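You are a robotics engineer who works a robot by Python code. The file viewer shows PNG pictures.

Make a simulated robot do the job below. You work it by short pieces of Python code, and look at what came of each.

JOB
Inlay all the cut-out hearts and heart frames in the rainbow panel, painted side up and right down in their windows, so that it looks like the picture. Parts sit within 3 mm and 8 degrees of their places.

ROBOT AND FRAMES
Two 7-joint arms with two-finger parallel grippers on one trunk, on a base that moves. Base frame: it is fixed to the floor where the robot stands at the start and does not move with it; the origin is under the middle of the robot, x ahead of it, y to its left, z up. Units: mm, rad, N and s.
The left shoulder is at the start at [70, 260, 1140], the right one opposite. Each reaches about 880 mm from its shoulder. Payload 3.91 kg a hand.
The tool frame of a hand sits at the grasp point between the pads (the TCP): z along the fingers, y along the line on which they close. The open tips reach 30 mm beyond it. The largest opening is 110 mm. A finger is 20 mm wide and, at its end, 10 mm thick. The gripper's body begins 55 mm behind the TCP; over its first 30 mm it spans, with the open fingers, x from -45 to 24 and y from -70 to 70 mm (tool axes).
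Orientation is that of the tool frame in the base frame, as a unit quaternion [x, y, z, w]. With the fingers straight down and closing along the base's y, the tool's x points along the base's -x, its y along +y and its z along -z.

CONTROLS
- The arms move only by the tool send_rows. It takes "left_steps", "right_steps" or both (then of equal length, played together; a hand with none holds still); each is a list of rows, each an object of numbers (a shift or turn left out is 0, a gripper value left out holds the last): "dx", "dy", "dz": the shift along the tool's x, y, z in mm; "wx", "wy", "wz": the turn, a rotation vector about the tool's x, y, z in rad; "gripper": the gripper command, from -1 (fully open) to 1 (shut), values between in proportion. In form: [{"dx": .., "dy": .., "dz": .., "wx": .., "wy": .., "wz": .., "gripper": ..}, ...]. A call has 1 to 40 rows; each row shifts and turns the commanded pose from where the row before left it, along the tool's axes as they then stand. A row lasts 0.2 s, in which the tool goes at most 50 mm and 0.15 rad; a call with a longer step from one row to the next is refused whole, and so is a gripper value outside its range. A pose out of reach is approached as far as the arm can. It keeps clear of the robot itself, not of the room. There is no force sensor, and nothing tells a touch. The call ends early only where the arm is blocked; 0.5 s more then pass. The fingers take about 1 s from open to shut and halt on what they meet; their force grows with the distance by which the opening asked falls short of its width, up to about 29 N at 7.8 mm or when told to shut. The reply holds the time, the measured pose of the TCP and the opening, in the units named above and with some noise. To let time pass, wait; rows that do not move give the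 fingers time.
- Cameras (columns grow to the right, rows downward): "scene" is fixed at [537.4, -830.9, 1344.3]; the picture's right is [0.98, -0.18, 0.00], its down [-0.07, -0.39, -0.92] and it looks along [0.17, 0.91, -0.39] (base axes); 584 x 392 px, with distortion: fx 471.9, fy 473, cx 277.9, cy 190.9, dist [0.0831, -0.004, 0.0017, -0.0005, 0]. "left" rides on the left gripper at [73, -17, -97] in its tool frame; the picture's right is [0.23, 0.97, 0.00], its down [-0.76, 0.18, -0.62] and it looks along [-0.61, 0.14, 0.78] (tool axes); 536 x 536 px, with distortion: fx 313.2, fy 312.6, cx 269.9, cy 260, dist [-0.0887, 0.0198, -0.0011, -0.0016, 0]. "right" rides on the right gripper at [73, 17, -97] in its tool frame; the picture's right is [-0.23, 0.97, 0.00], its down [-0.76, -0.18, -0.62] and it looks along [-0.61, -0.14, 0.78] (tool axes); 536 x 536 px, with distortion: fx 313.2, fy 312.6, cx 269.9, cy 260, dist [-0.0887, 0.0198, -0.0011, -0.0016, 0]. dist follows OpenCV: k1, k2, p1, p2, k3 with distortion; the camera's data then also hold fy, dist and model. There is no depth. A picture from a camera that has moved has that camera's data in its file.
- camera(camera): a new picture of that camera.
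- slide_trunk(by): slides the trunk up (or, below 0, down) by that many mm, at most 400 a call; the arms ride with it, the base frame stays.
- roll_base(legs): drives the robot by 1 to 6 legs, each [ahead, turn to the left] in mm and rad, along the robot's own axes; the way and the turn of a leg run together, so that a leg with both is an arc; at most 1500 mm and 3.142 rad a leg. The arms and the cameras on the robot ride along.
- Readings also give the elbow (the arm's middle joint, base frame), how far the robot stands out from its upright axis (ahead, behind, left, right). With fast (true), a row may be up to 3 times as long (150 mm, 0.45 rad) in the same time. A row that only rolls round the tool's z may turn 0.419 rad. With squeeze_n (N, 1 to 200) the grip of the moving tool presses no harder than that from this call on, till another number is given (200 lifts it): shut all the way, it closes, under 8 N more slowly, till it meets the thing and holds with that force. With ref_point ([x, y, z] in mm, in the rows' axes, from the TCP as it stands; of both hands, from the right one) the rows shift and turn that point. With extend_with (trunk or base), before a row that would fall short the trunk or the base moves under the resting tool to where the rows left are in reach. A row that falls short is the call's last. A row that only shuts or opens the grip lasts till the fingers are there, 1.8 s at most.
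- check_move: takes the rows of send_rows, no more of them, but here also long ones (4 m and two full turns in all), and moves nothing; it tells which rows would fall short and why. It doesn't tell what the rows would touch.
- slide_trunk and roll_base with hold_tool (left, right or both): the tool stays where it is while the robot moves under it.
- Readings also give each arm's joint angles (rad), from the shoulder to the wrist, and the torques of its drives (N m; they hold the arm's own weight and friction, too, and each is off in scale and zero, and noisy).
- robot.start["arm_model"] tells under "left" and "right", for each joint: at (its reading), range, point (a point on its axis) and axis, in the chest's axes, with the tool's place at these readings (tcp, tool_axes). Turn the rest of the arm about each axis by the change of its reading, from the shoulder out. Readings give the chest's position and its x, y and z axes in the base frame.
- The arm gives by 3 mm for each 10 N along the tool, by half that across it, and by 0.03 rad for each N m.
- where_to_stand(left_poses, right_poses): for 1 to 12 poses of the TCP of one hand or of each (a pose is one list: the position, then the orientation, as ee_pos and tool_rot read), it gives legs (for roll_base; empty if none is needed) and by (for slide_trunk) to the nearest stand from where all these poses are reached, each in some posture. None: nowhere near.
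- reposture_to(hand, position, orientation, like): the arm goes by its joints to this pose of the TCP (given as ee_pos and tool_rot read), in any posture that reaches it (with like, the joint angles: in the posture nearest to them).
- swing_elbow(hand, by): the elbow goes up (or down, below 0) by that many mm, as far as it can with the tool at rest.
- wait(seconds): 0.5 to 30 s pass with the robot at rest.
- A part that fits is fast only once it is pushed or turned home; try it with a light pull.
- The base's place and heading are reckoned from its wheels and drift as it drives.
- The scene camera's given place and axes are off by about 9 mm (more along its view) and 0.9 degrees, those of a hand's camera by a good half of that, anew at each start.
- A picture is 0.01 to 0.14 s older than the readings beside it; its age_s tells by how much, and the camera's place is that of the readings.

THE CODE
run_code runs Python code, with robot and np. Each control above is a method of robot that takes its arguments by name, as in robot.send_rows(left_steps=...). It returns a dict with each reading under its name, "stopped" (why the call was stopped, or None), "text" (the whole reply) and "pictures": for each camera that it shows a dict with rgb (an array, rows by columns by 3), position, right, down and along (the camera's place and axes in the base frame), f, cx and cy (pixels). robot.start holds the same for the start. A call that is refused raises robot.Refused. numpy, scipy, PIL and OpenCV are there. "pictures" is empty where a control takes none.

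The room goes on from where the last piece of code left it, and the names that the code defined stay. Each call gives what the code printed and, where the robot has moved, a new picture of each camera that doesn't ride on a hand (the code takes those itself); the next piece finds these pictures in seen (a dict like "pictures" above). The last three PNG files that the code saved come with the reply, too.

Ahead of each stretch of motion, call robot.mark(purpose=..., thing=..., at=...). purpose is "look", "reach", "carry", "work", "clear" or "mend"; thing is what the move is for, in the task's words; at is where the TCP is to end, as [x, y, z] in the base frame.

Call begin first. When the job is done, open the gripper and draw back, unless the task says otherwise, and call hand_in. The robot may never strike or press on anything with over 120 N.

Request:
begin()

```text
The code runs in /workdir/runs/start0.
time: 0.0
left_ee_pos: [474.3, 422.1, 1124.3]
left_tool_rot: [0.0, 1.0, 0.0, 0.0]
left_opening: 109.9
left_joint angles: [-0.461, 2.461, 0.55, 1.756, -1.281, 0.733, 2.323]
left_joint torques: [14.61, 9.67, 5.95, -3.74, -0.06, -0.07, 0.28]
left_elbow: [231.0, 485.3, 1401.7]
right_ee_pos: [312.3, -50.4, 1090.4]
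right_tool_rot: [0.001, 1.0, 0.001, 0.0]
right_opening: 110.0
right_joint angles: [2.115, 0.143, -1.279, 2.272, -1.459, 0.639, -2.464]
right_joint torques: [11.48, 2.2, 8.18, -6.52, -0.03, -0.14, -0.02]
right_elbow: [390.2, -285.8, 1343.6]
trunk travel left (down, up): [-650.0, 290.0]
robot x, y, heading: [-3.4, 0.5, 0.002]
stands out: [527.0, 284.0, 569.0, 363.0]
chest position: [1.5, 0.5, 1140.1]
chest axes: [[1.0, 0.0, -0.0001], [0.0, 1.0, -0.0002], [0.0001, 0.0002, 1.0]]
at 0 s; pictures: scene
```

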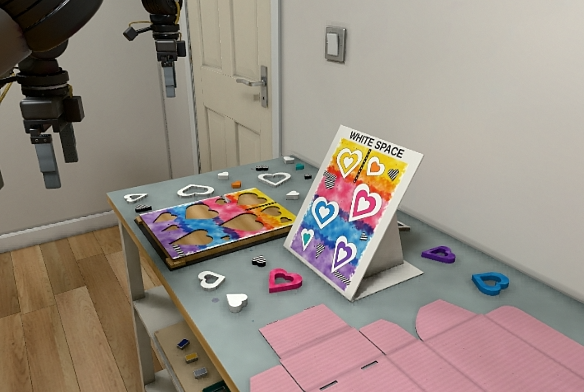

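```python
import numpy as np, cv2
from PIL import Image
print(robot.start.keys())
print(robot.start['arm_model'])
P={}
for c in ['scene','left','right']:
    r=robot.camera(camera=c)
    p=r['pictures'][c]
    P[c]=p
    print(c,{k:v for k,v in p.items() if k!='rgb'})
    im=Image.fromarray(p['rgb'])
    s=3 if c=='scene' else 2
    im.resize((im.width*s,im.height*s),Image.LANCZOS).save(f'{c}0.png')
print(r['text'])
```

```text
dict_keys(['stopped', 'text', 'time', 'left_ee_pos', 'left_tool_rot', 'left_opening', 'left_joint angles', 'left_joint torques', 'left_elbow', 'right_ee_pos', 'right_tool_rot', 'right_opening', 'right_joint angles', 'right_joint torques', 'right_elbow', 'trunk travel left (down, up)', 'robot x, y, heading', 'stands out', 'chest position', 'chest axes', 'pictures', 'arm_model'])
{'left': {'at': [-0.46112, 2.46179, 0.54943, 1.7565, -1.2809, 0.73269, 2.32356], 'range': [[-1.15192, 2.96706], [-0.40143, 2.56563], [-2.56563, 2.56563], [0.03491, 2.51327], [-1.46608, 1.46608], [-2.00713, 2.00713], [-3.00197, 3.00197]], 'point': [[69.8, 187.6, 0.1], [69.8, 260.0, 0.1], [109.1, 331.3, 79.2], [228.9, 485.2, 261.1], [437.4, 382.5, 232.5], [472.8, 420.4, 174.9], [472.8, 420.4, 119.9]], 'axis': [[0.0, -1.0, -0.0002], [0.8956, 0.0001, -0.4448], [-0.3459, -0.6285, -0.6966], [0.2292, 0.6633, -0.7123], [-0.508, -0.5428, -0.6689], [-0.7302, 0.6833, 0.0001], [0.0, -0.0001, 1.0]], 'slides': [False, False, False, False, False, False, False], 'tcp': [472.8, 420.4, -15.1], 'tool_axes': [[-1.0, -0.0005, 0.0], [-0.0005, 1.0, 0.0001], [0.0, 0.0001, -1.0]]}, 'right': {'at': [2.11534, 0.14277, -1.27898, 2.27172, -1.45997, 0.63879, -2.4651], 'range': [[-1.15192, 2.96706], [-0.40143, 2.56563], [-2.56563, 2.56563], [0.03491, 2.51327], [-1.46608, 1.46608], [-2.00713, 2.00713], [-3.00197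, 3.00197]], 'point': [[69.8, -188.0, 0.1], [69.8, -260.3, 0.0], [165.9, -276.5, 58.3], [389.2, -284.8, 204.0], [276.1, -79.8, 201.9], [312.2, -50.8, 139.6], [312.2, -50.8, 84.6]], 'axis': [[0.0, -1.0, -0.0002], [0.5182, 0.0001, -0.8553], [0.8465, -0.1424, 0.5129], [-0.5313, -0.2848, 0.7978], [0.626, 0.5025, 0.5963], [-0.6261, 0.7798, 0.0001], [0.0, 0.0002, -1.0]], 'slides': [False, False, False, False, False, False, False], 'tcp': [312.2, -50.8, -50.4], 'tool_axes': [[-1.0, 0.0, 0.0], [0.0, 1.0, 0.0002], [0.0, 0.0002, -1.0]]}}
scene {'position': array([ 537.4, -830.9, 1344.3]), 'right': array([ 0.9838, -0.1795,  0.    ]), 'down': array([-0.0703, -0.3851, -0.9202]), 'along': array([ 0.1652,  0.9052, -0.3915]), 'f': 471.9, 'cx': 277.9, 'cy': 190.9, 'fy': 473.0, 'dist': array([ 0.0831, -0.004 ,  0.0017, -0.0005,  0.    ]), 'model': 'radial', 'age_s': 0.026}
left {'position': array([ 398.6,  404.6, 1221.7]), 'right': array([-2.272e-01,  9.738e-01, -8.000e-04]), 'down': array([0.7614, 0.1781, 0.6233]), 'along': array([ 0.6072,  0.1409, -0.7819]), 'f': 313.2, 'cx': 269.9, 'cy': 260.0, 'fy': 312.6, 'dist': array([-0.0887,  0.0198, -0.0011, -0.0016,  0.    ]), 'model': 'radial', 'age_s': 0.02}
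right {'position': array([ 238.8,  -34.7, 1187.2]), 'right': array([2.264e-01, 9.740e-01, 1.000e-04]), 'down': array([ 0.7623, -0.1773,  0.6225]), 'along': array([ 0.6064, -0.1408, -0.7826]), 'f': 313.2, 'cx': 269.9, 'cy': 260.0, 'fy': 312.6, 'dist': array([-0.0887,  0.0198, -0.0011, -0.0016,  0.    ]), 'model': 'radial', 'age_s': 0.02}
taken
at 0 s; pictures: scene0.png, left0.png, right0.png
```

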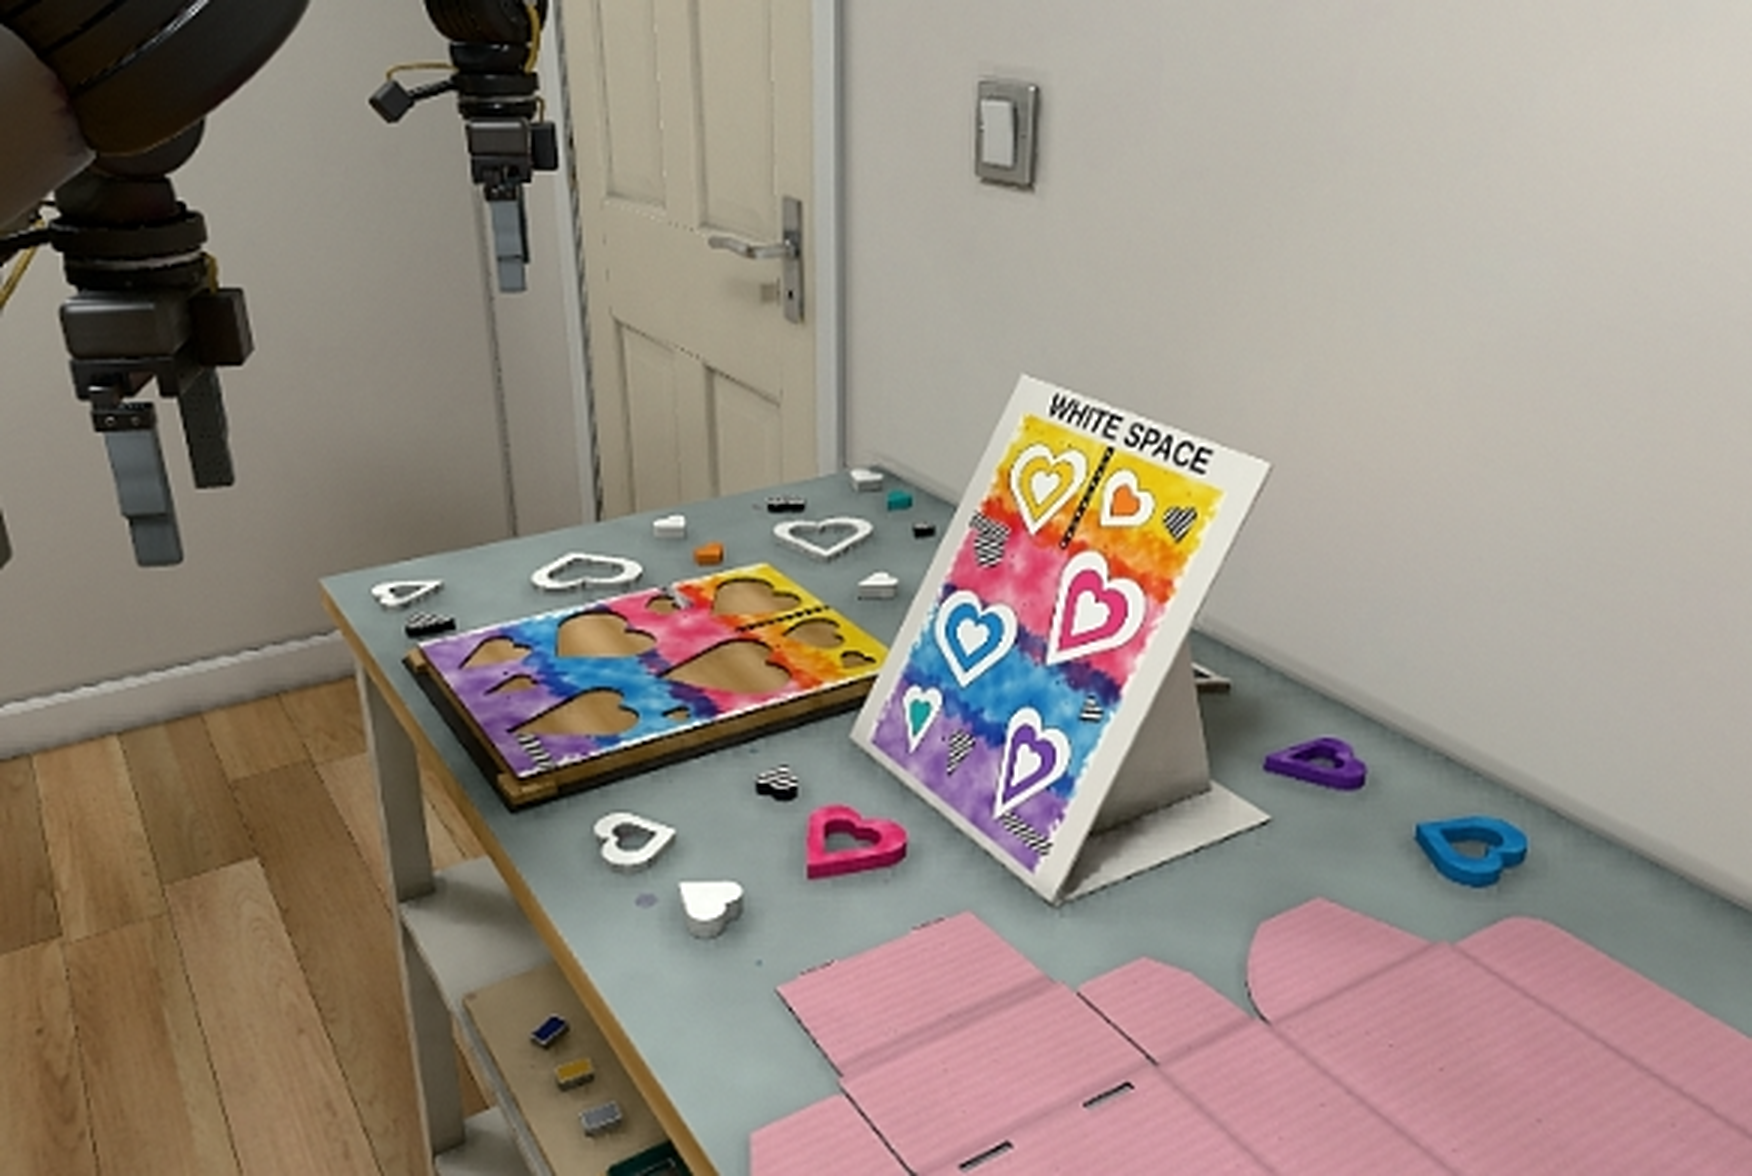

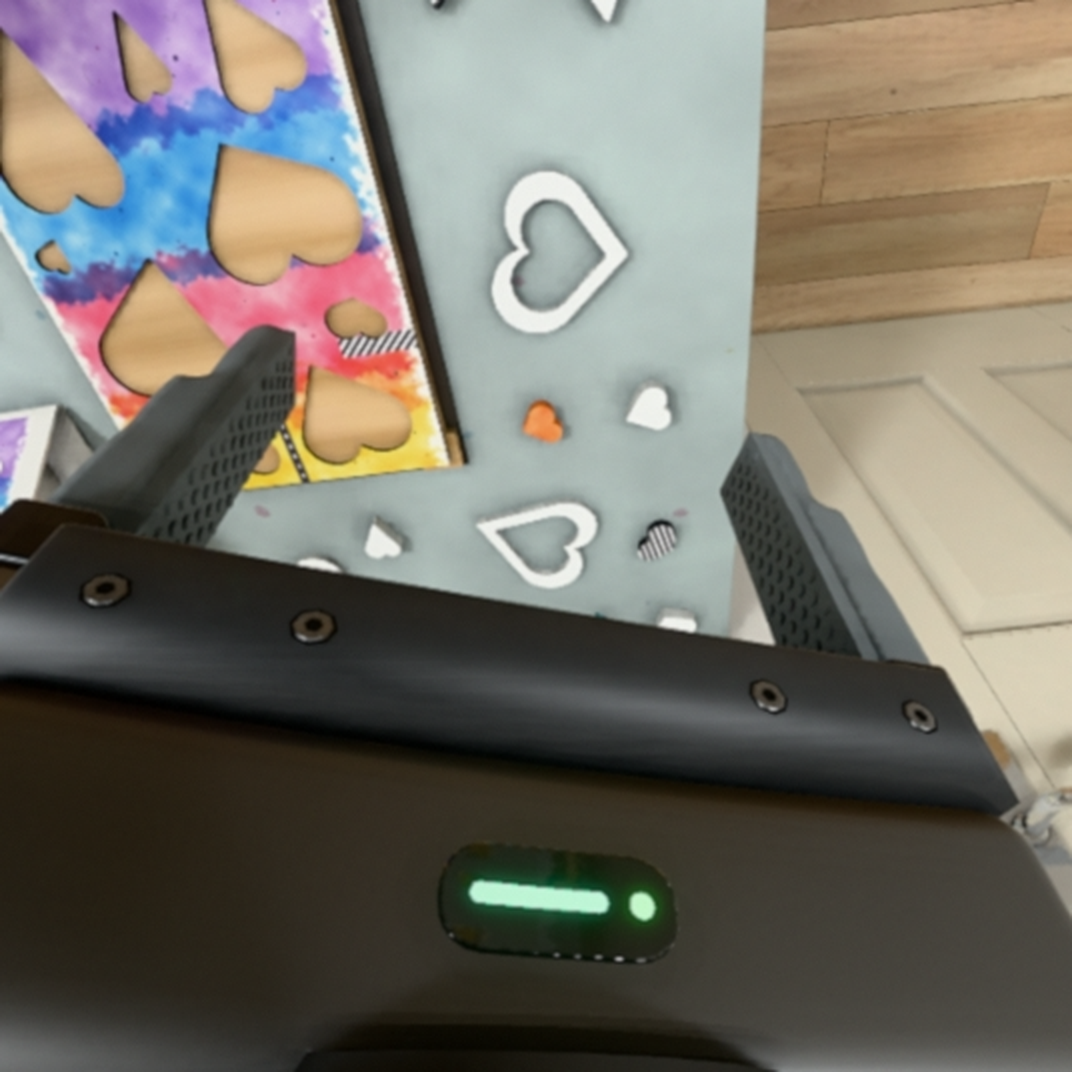

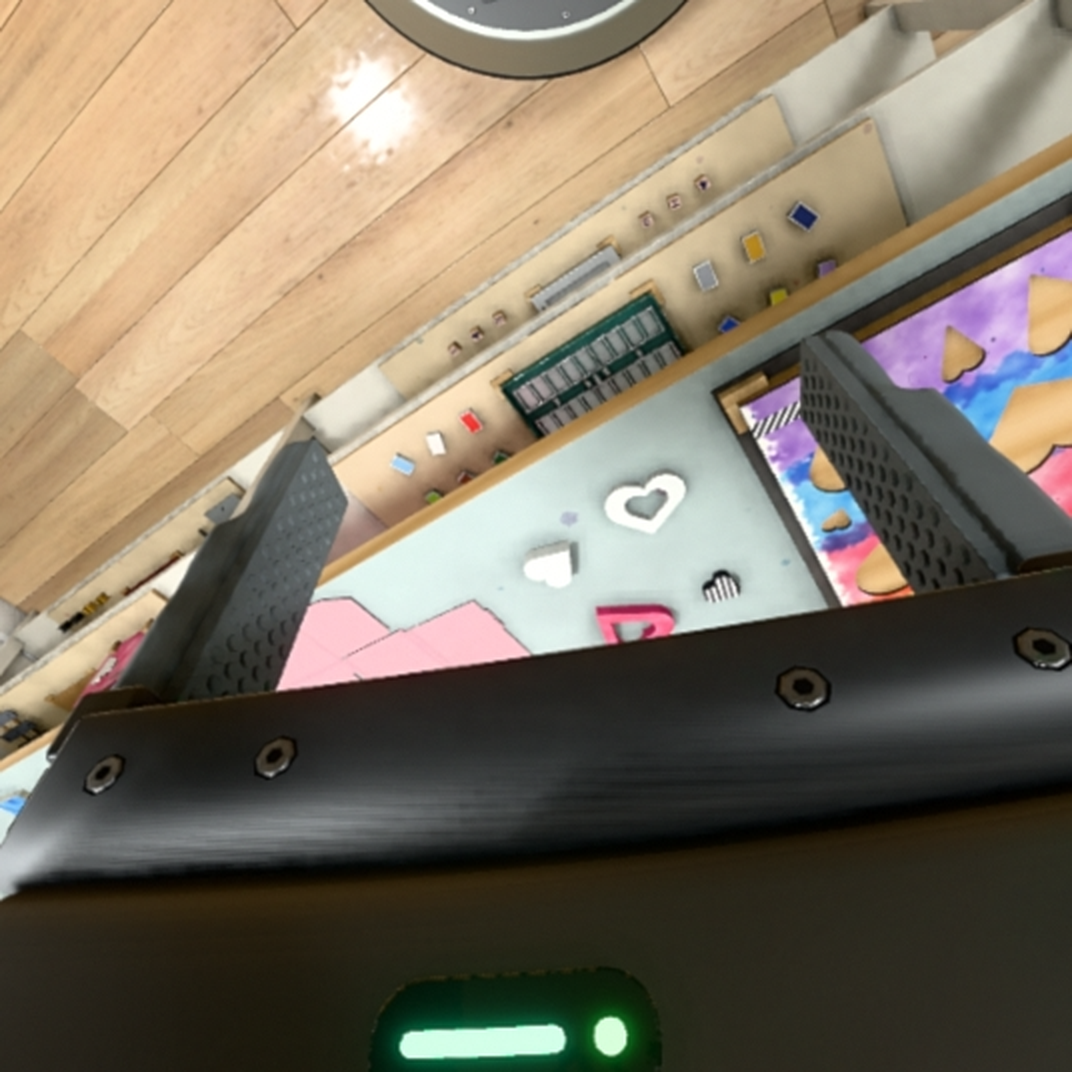

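```python
def avg(c,n=8):
    acc=None
    for i in range(n):
        p=robot.camera(camera=c)['pictures'][c]
        acc=p['rgb'].astype(np.float32) if acc is None else acc+p['rgb']
    p=dict(p); p['rgb']=acc/n
    return p
def KD(p):
    return np.array([[p['f'],0,p['cx']],[0,p.get('fy',p['f']),p['cy']],[0,0,1.]]), np.array(p['dist'],float)
def Rm(p):
    R=np.array([p['right'],p['down'],p['along']],float)
    u,s,vt=np.linalg.svd(R); return u@vt
def rays(p,uv):
    K,D=KD(p); uv=np.array(uv,float).reshape(-1,1,2)
    n=cv2.undistortPointsIter(uv,K,D,None,None,(3,50,1e-9)).reshape(-1,2)
    d=np.c_[n,np.ones(len(n))]@Rm(p)
    return d/np.linalg.norm(d,axis=1,keepdims=True)
def onz(p,uv,z):
    d=rays(p,uv); o=np.array(p['position'],float)
    return o+d*((z-o[2])/d[:,2])[:,None]
def proj(p,X):
    K,D=KD(p); X=np.array(X,float).reshape(-1,3)
    c=(X-np.array(p['position']))@Rm(p).T
    x=c[:,0]/c[:,2]; y=c[:,1]/c[:,2]; r2=x*x+y*y
    k=1+D[0]*r2+D[1]*r2*r2+D[4]*r2**3
    xd=x*k+2*D[2]*x*y+D[3]*(r2+2*x*x); yd=y*k+D[2]*(r2+2*y*y)+2*D[3]*x*y
    uv=np.c_[K[0,0]*xd+K[0,2],K[1,1]*yd+K[1,2]]
    uv[(c[:,2]<=1)|(r2>3)]=-1000
    return uv
def tri(obs):
    A=np.zeros((3,3));b=np.zeros(3)
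    L=[]
    for p,uv in obs:
        d=rays(p,uv)[0];o=np.array(p['position']);M=np.eye(3)-np.outer(d,d);A+=M;b+=M@o;L.append((M,o))
    X=np.linalg.solve(A,b)
    return X,[np.linalg.norm(M@(X-o)) for M,o in L]
S0=avg('scene',16); L0=avg('left',8); R0=avg('right',8)
def crop(p,box,s,name):
    x0,y0,x1,y1=box
    a=np.clip(p['rgb'][y0:y1,x0:x1],0,255).astype(np.float32)
    a=cv2.resize(a,None,fx=s,fy=s,interpolation=cv2.INTER_CUBIC)
    Image.fromarray(np.clip(a,0,255).astype(np.uint8)).save(name)
crop(S0,(275,115,435,310),7,'a.png')
crop(S0,(100,145,320,280),7,'b.png')
print('orange',tri([(S0,(709/3-.33,552/3-.33)),(L0,(543/2-.25,424/2-.25))]))
print('white',tri([(S0,(669/3-.33,522/3-.33)),(L0,(650/2-.25,410/2-.25))]))
print('corner',tri([(S0,(764/3-.33,564/3-.33)),(L0,(448/2-.25,465/2-.25))]))
print('corner',tri([(S0,(521/3-.33,777/3-.33)),(R0,(741/2-.25,408/2-.25))]))
print('white',tri([(S0,(711/3-.33,897/3-.33)),(R0,(548/2-.25,570/2-.25))]))
print('stripe',tri([(S0,(777/3-.33,776/3-.33)),(R0,(720/2-.25,590/2-.25))]))
```

```text
orange (array([638.44237042, 461.53071586, 812.27610543]), [np.float64(10.696479376016553), np.float64(10.696479376016496)])
white (array([604.85867751, 534.11622044, 819.20305212]), [np.float64(10.507030290206838), np.float64(10.507030290206693)])
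corner (array([684.97307561, 396.96567418, 821.91434546]), [np.float64(10.61887425674345), np.float64(10.61887425674313)])
corner (array([470.12186737,  54.7381483 , 818.42999286]), [np.float64(7.949657429327223), np.float64(7.949657429327146)])
white (array([ 587.6925551 , -105.18234827,  815.59785957]), [np.float64(7.619593170779209), np.float64(7.619593170779191)])
stripe (array([649.10687338,  33.05247651, 811.11338088]), [np.float64(7.674326819931939), np.float64(7.674326819931895)])
at 0 s; pictures: a.png, b.png
```

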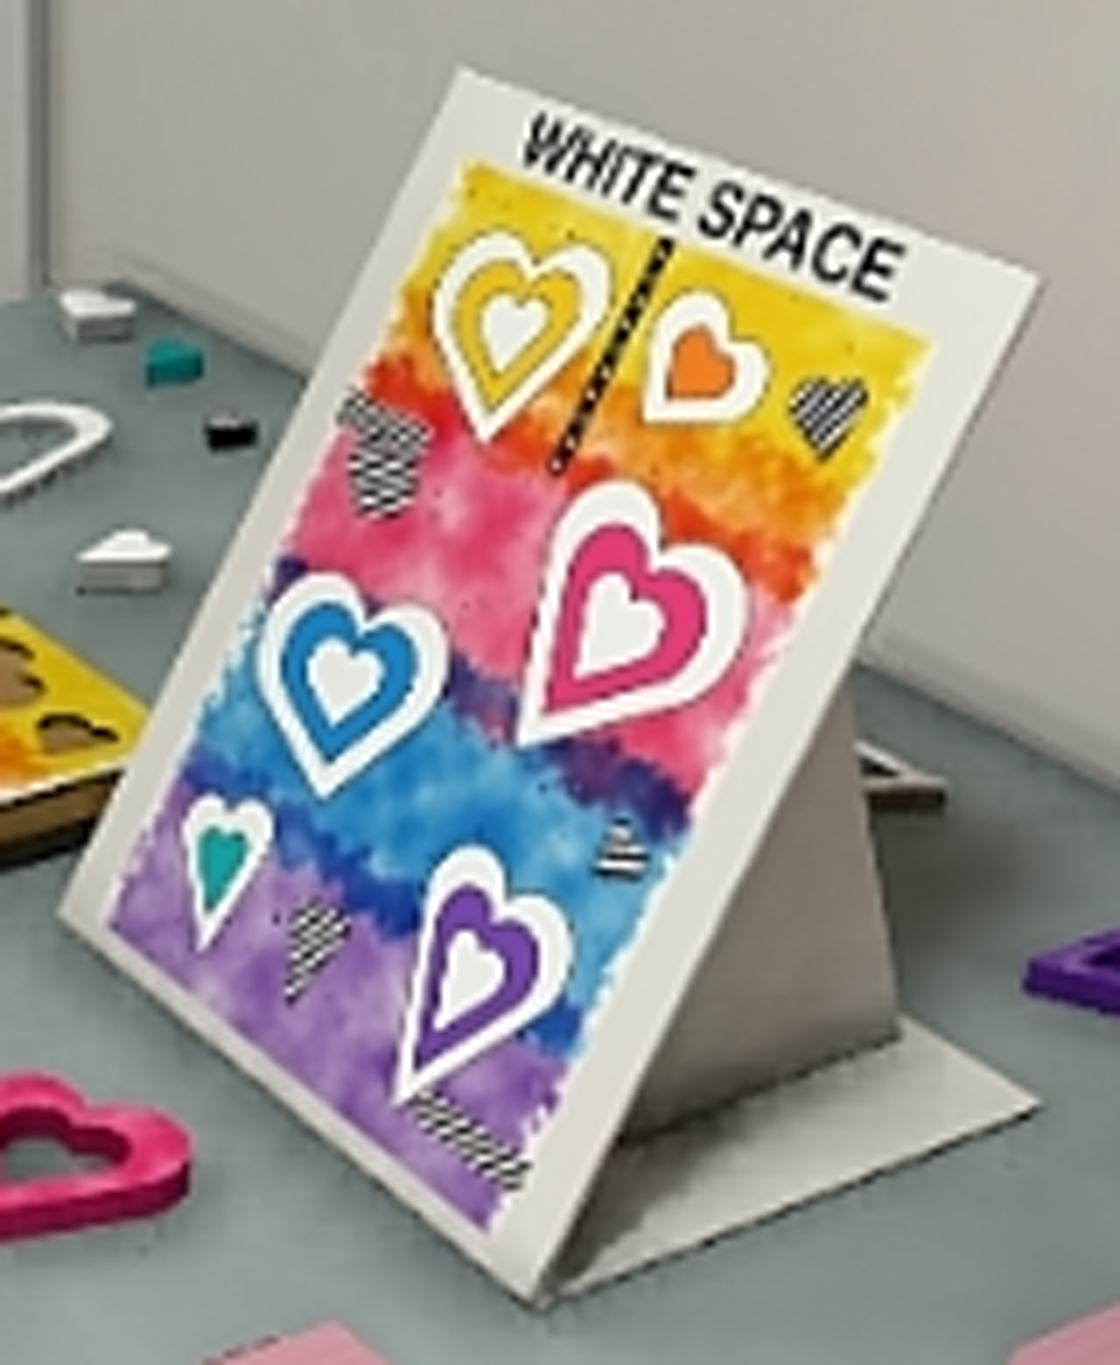

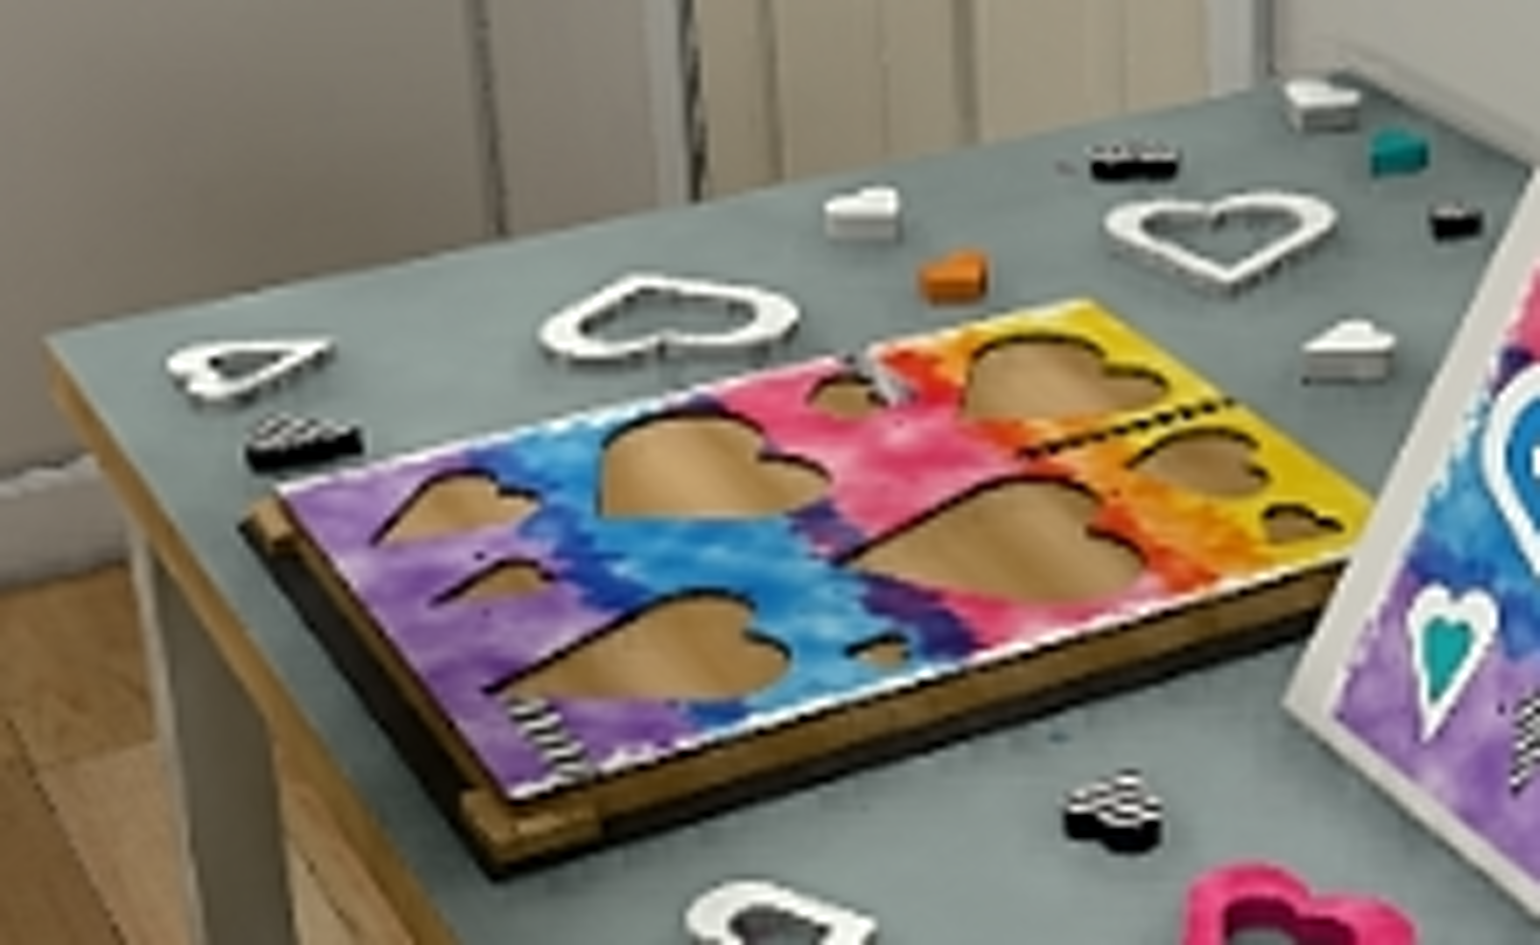

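```python
def ortho(p,xr,yr,z,res):
    # picture up = +x, picture left = +y
    xs=np.arange(xr[1],xr[0],-res); ys=np.arange(yr[1],yr[0],-res)
    X,Y=np.meshgrid(xs,ys,indexing='ij')
    uv=proj(p,np.c_[X.ravel(),Y.ravel(),np.full(X.size,z)]).astype(np.float32)
    return cv2.remap(p['rgb'].astype(np.float32),uv[:,0].reshape(X.shape),uv[:,1].reshape(X.shape),cv2.INTER_CUBIC)
def grid(a,xr,yr,res,step=50,lines=True):
    a=np.ascontiguousarray(np.clip(a,0,255).astype(np.uint8))
    for x in np.arange(np.ceil(xr[0]/step)*step,xr[1],step):
        r=int(round((xr[1]-x)/res))
        cv2.line(a,(0,r),(a.shape[1] if lines else 10,r),(0,255,0),1); cv2.putText(a,str(int(x)),(2,r-2),0,0.45,(255,0,0),1)
    for y in np.arange(np.ceil(yr[0]/step)*step,yr[1],step):
        c=int(round((yr[1]-y)/res))
        cv2.line(a,(c,0),(c,a.shape[0] if lines else 10),(0,255,0),1); cv2.putText(a,str(int(y)),(c+2,12),0,0.45,(255,0,0),1)
    return a
def sv(a,n): Image.fromarray(np.clip(a,0,255).astype(np.uint8)).save(n)
xr=(300,1200);yr=(-400,800)
sv(grid(ortho(S0,xr,yr,812,0.8),xr,yr,0.8,100),'a.png')
sv(grid(ortho(L0,xr,yr,812,0.8),xr,yr,0.8,100),'b.png')
sv(grid(ortho(R0,xr,yr,812,0.8),xr,yr,0.8,100),'c.png')
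```

```text
at 0 s; pictures: a.png, b.png, c.png
```

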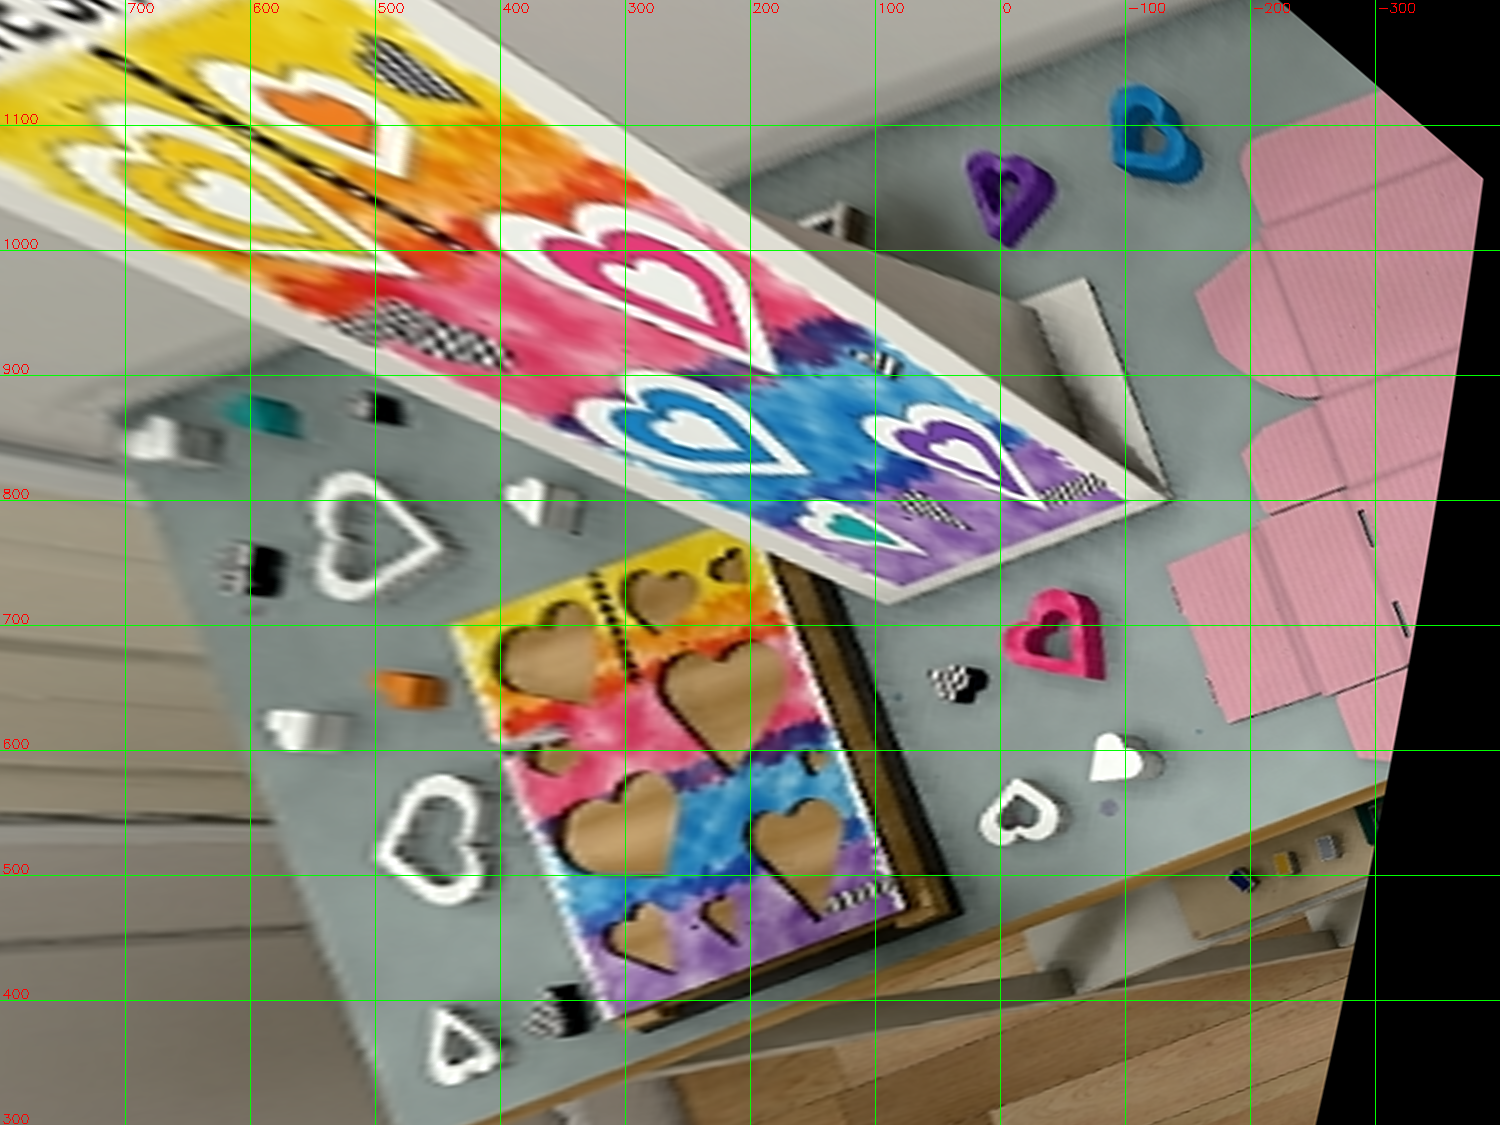

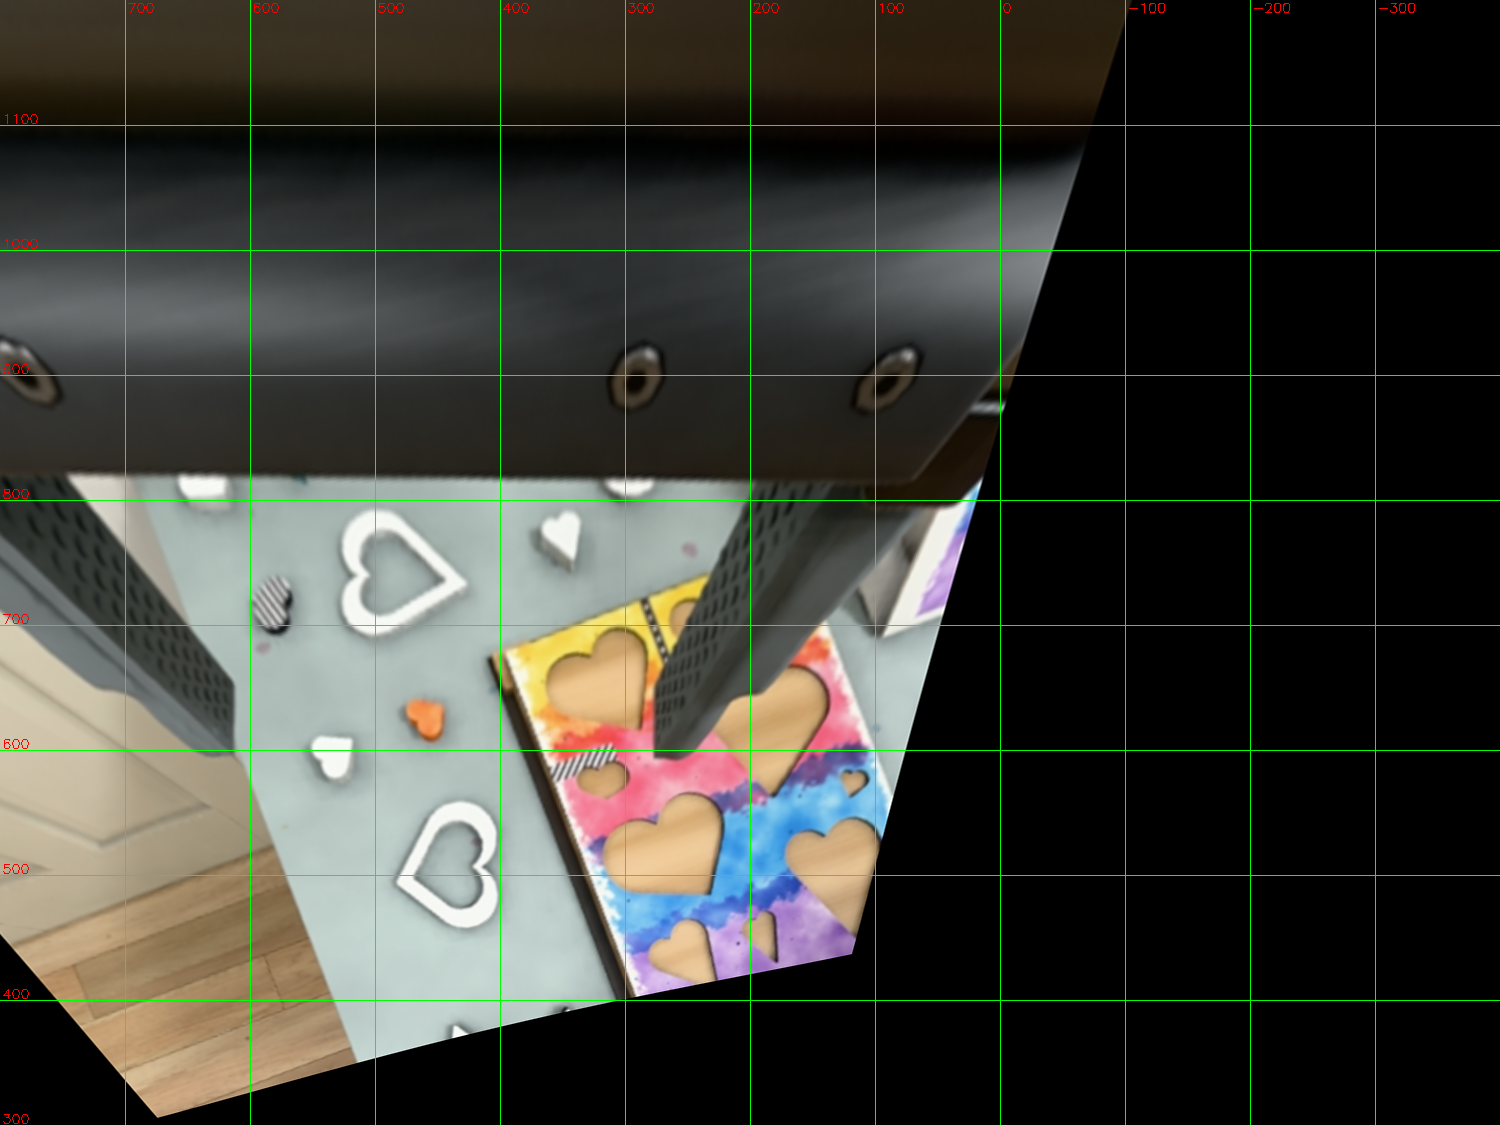

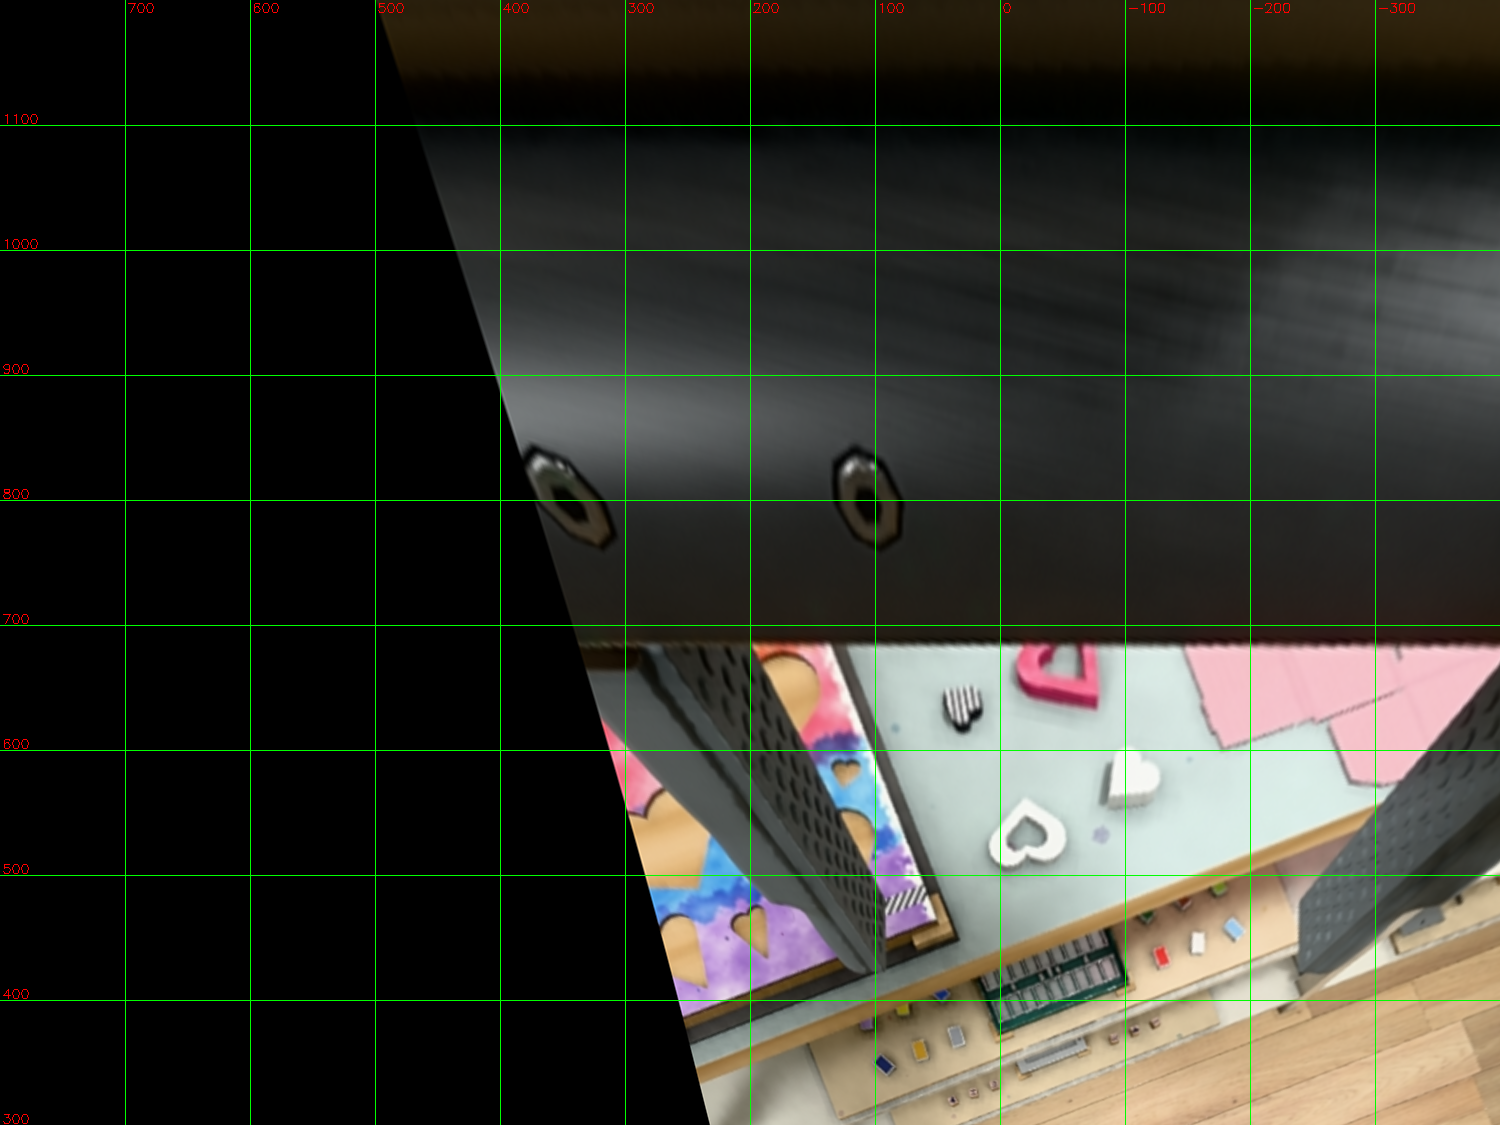

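```python
import time
from scipy.optimize import least_squares
from scipy.spatial.transform import Rotation as Ro
def s3(x,y): return ((x+.5)/3-.5,(y+.5)/3-.5)
def s2(x,y): return ((x+.5)/2-.5,(y+.5)/2-.5)
# rough correction of the scene camera by the hand cameras
pairs=[(s3(709,549),L0,s2(543,424)),(s3(669,522),L0,s2(650,410)),(s3(764,564),L0,s2(448,465)),(s3(521,777),R0,s2(741,408)),
(s3(711,897),R0,s2(548,570)),(s3(777,776),R0,s2(720,590)),(s3(646,901),R0,s2(569,519)),(s3(826,555),L0,s2(477,526)),(s3(878,579),L0,s2(382,540)),(s3(786,501),L0,s2(657,540)),(s3(778,988),R0,s2(476,601)),(s3(676,830),R0,s2(650,533)),(s3(662,675),L0,s2(149,260)),(s3(511,810),R0,s2(712,390)),(s3(852,739),L0,s2(57,406))]
def moved(p,x):
    q=dict(p); R=Rm(p)@Ro.from_rotvec(x[3:]).as_matrix().T
    q['position']=np.array(p['position'])+x[:3]; q['right'],q['down'],q['along']=R
    return q
def f(x):
    S=moved(S0,x[:6]);L=moved(L0,x[6:12]);R=moved(R0,x[12:18]);r=[]
    for a,p,b in pairs:
        q=L if p is L0 else R
        X,_=tri([(S,a),(q,b)])
        r+=list(proj(S,X)[0]-a)+list(proj(q,X)[0]-b)
    return np.r_[r,x[:3]/9,x[3:6]/.012,x[6:9]/4,x[9:12]/.007,x[12:15]/4,x[15:]/.007]
o=least_squares(f,np.zeros(18),loss='soft_l1');print(o.x.round(4),o.cost)
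S1=moved(S0,o.x[:6]);L1=moved(L0,o.x[6:12]);R1=moved(R0,o.x[12:18])
for a,p,b in pairs:
    X,e=tri([(S1,a),(L1 if p is L0 else R1,b)]);print(X.round(1),np.round(e,1))
for z in (100,200,300):
    print('base',z,[np.round(np.hypot(*(onz(R1,s2(*q),z)[0][:2]-[-3.4,.5]))) for q in [(368,0),(430,55),(530,79),(620,55),(688,0)]])
print('table corners',onz(S1,[s3(321,580),s3(872,464),s3(715,1175),s3(1751,908),s3(1198,630)],800).round())
print('stand',onz(S1,[s3(852,739),s3(1055,903),s3(1270,820),s3(1215,783)],800).round())
for z in (1040,1070,1100): print('top',onz(S1,[s3(1023,374),s3(1272,464)],z).round())
print('parts',onz(S1,[s3(1315,760),s3(1472,843),s3(1228,680),s3(856,835)],812).round())
print('shelf',tri([(S1,s3(551,1028)),(R1,s2(802,215))]),tri([(S1,s3(464,1000)),(R1,s2(872,117))]))
```

```text
[-4.7489e+00 -1.2530e-01 -2.1893e+00 -7.7000e-03  6.1000e-03  6.5000e-03
  1.2337e+00  1.8110e-01  5.6490e-01 -4.0000e-04 -3.0000e-03  4.2000e-03
 -3.5060e-01 -1.5630e-01 -1.3930e-01  8.0000e-04  1.1000e-03 -2.1000e-03] 3.769420404507431
[631.7 461.2 807.4] [0.2 0.2]
[598.6 534.8 810.5] [1.3 1.3]
[678.8 396.6 815.4] [1.1 1.1]
[462.6  51.1 815.3] [0. 0.]
[ 580.  -107.9  812.7] [0.6 0.6]
[639.8  29.1 809. ] [0.1 0.1]
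[541.9 -82.8 798. ] [0.7 0.7]
[743.4 429.7 805.4] [0.3 0.3]
[777.8 351.6 809.3] [1.7 1.7]
[725.4 587.2 803.7] [1.1 1.1]
[ 612.  -180.7  800. ] [0.6 0.6]
[564.7 -21.9 806.7] [0.2 0.2]
[567.4 184.2 815.9] [1.4 1.4]
[454.6  36.  798.7] [0.4 0.4]
[705.   85.6 800.1] [0.5 0.5]
base 100 [np.float64(285.0), np.float64(287.0), np.float64(283.0), np.float64(287.0), np.float64(293.0)]
base 200 [np.float64(272.0), np.float64(279.0), np.float64(280.0), np.float64(281.0), np.float64(282.0)]
base 300 [np.float64(261.0), np.float64(273.0), np.float64(276.0), np.float64(276.0), np.float64(273.0)]
table corners [[ 267.  470.  800.]
 [ 844.  701.  800.]
 [ 564. -308.  800.]
 [1204. -204.  800.]
 [1036.  216.  800.]]
stand [[ 705.   85.  800.]
 [ 792. -134.  800.]
 [ 964.  -70.  800.]
 [ 947.  -20.  800.]]
top [[ 864.  211. 1040.]
 [ 957.  -26. 1040.]]
top [[ 832.  107. 1070.]
 [ 915. -106. 1070.]]
top [[ 799.    4. 1100.]
 [ 873. -186. 1100.]]
parts [[1020.  -21.  812.]
 [1069. -132.  812.]
 [1011.  103.  812.]
 [ 680.  -57.  812.]]
shelf (array([452.28879108, 213.69051154, 456.84154281]), [np.float64(2.2336277170133925), np.float64(2.2336277170132774)]) (array([371.01271582, 295.05068219, 435.20833976]), [np.float64(0.5130273275309964), np.float64(0.5130273275308845)])
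at 0 s; pictures: none, as the robot has not moved
```

```python
def pose_of(r,h='left'):
    return np.array(r[h+'_ee_pos'],float), Ro.from_quat(r[h+'_tool_rot']).as_matrix()
rs=[robot.camera(camera='left') for i in range(10)]
print(rs[0].keys())
for r in rs[:5]:
    p=r['pictures']['left'];print(r.get('left_ee_pos'),r.get('left_tool_rot'),p['position'],p['right'],p['along'])
print(L0['position'])
pos,R=pose_of(robot.start)
pts=np.array([[x,y,z] for x in(-10,10) for y in(-55,55,-65,65) for z in (30,)]+[[0,0,0],[0,0,30]])
a=cv2.resize(L0['rgb'],None,fx=4,fy=4,interpolation=cv2.INTER_CUBIC)
a=np.clip((np.clip(a,0,255)/255)**.6*255,0,255).astype(np.uint8)
for q in proj(L0,pos+pts@R.T):
    cv2.circle(a,(int(q[0]*4+1.5),int(q[1]*4+1.5)),3,(255,0,0),-1)
sv(a[560:1400,100:1900],'a.png')
```

```text
dict_keys(['stopped', 'text', 'taken', 'pictures'])
None None [ 398.6  404.6 1221.7] [-2.272e-01  9.738e-01 -8.000e-04] [ 0.6072  0.1409 -0.7819]
None None [ 398.6  404.6 1221.7] [-2.272e-01  9.738e-01 -8.000e-04] [ 0.6072  0.1409 -0.7819]
None None [ 398.6  404.6 1221.7] [-2.272e-01  9.738e-01 -8.000e-04] [ 0.6072  0.1409 -0.7819]
None None [ 398.6  404.6 1221.7] [-2.272e-01  9.738e-01 -8.000e-04] [ 0.6072  0.1409 -0.7819]
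None None [ 398.6  404.6 1221.7] [-2.272e-01  9.738e-01 -8.000e-04] [ 0.6072  0.1409 -0.7819]
[ 398.6  404.6 1221.7]
at 0 s; pictures: a.png
```

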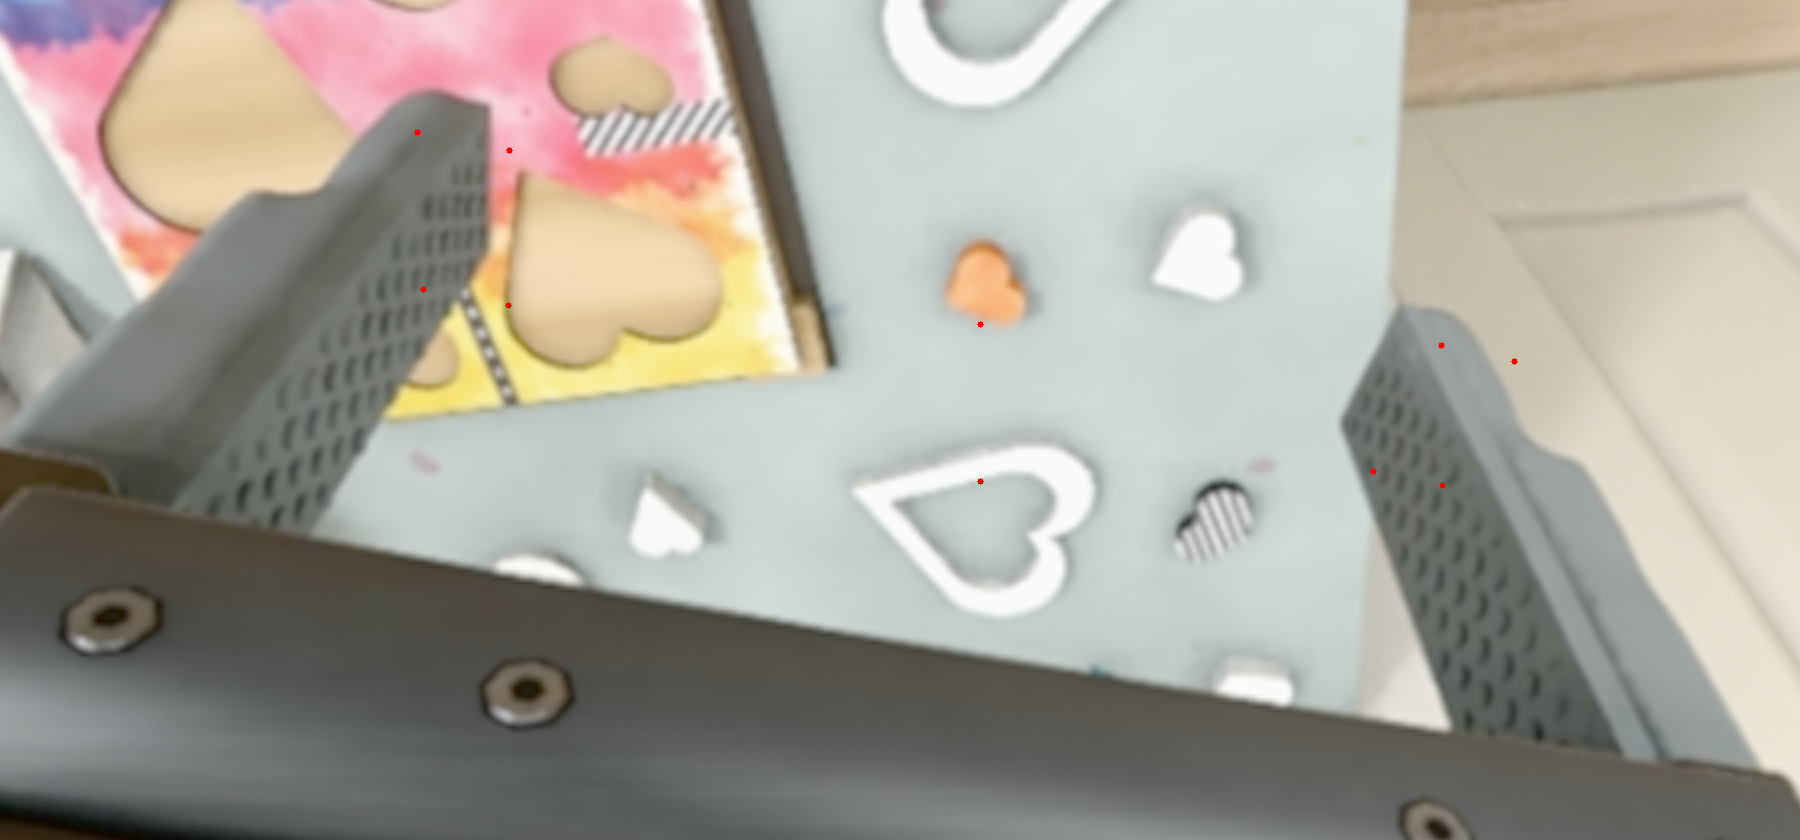

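```python
for i in range(4):
    r=robot.wait(seconds=0.5); p=robot.camera(camera='left')['pictures']['left']
    print(r['time'],r['left_ee_pos'],r['left_tool_rot'],r['left_opening'],r['left_joint angles'],r['robot x, y, heading'],r['chest position'],p['position'],p['right'],p['along'])
print(r['text'])
a=robot.camera(camera='left')['pictures']['left']['rgb'].astype(float);b=robot.camera(camera='left')['pictures']['left']['rgb'].astype(float)
print((a-b).std())
```

```text
0.5 [474.3, 422.2, 1124.4] [0.0, 1.0, 0.0, 0.0] 109.9 [-0.461, 2.461, 0.55, 1.756, -1.281, 0.733, 2.323] [-3.4, 0.5, 0.002] [1.5, 0.5, 1140.1] [ 398.6  404.6 1221.7] [-2.272e-01  9.738e-01 -8.000e-04] [ 0.6071  0.141  -0.7819]
1.0 [474.3, 422.1, 1124.4] [0.0, 1.0, 0.0, 0.0] 109.9 [-0.461, 2.461, 0.55, 1.756, -1.281, 0.733, 2.323] [-3.4, 0.5, 0.002] [1.5, 0.5, 1140.1] [ 398.6  404.6 1221.7] [-2.272e-01  9.738e-01 -9.000e-04] [ 0.6072  0.1409 -0.7819]
1.5 [474.3, 422.2, 1124.3] [0.0, 1.0, 0.0, 0.0] 109.9 [-0.461, 2.461, 0.55, 1.756, -1.281, 0.733, 2.323] [-3.4, 0.5, 0.002] [1.5, 0.5, 1140.1] [ 398.6  404.6 1221.7] [-2.272e-01  9.738e-01 -8.000e-04] [ 0.6071  0.141  -0.7819]
2.0 [474.3, 422.2, 1124.3] [0.0, 1.0, 0.0, 0.0] 109.9 [-0.461, 2.461, 0.55, 1.756, -1.281, 0.733, 2.323] [-3.4, 0.5, 0.002] [1.5, 0.5, 1140.1] [ 398.6  404.6 1221.7] [-2.272e-01  9.738e-01 -8.000e-04] [ 0.6071  0.141  -0.7819]
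time: 2.0
left_ee_pos: [474.3, 422.2, 1124.3]
left_tool_rot: [0.0, 1.0, 0.0, 0.0]
left_opening: 109.9
left_joint angles: [-0.461, 2.461, 0.55, 1.756, -1.281, 0.733, 2.323]
left_joint torques: [14.36, 9.86, 6.17, -3.52, -0.11, 0.03, 0.3]
left_elbow: [231.0, 485.3, 1401.7]
right_ee_pos: [312.3, -50.4, 1090.4]
right_tool_rot: [0.001, 1.0, 0.001, 0.0]
right_opening: 110.0
right_joint angles: [2.115, 0.143, -1.279, 2.272, -1.459, 0.639, -2.464]
right_joint torques: [11.62, 1.98, 8.08, -6.79, -0.02, -0.14, -0.03]
right_elbow: [390.2, -285.8, 1343.6]
trunk travel left (down, up): [-650.0, 290.0]
robot x, y, heading: [-3.4, 0.5, 0.002]
stands out: [527.0, 284.0, 569.0, 363.0]
chest position: [1.5, 0.5, 1140.1]
chest axes: [[1.0, 0.0, -0.0001], [0.0, 1.0, -0.0002], [0.0001, 0.0002, 1.0]]
6.945995381084563
at 2 s; pictures: scene
```

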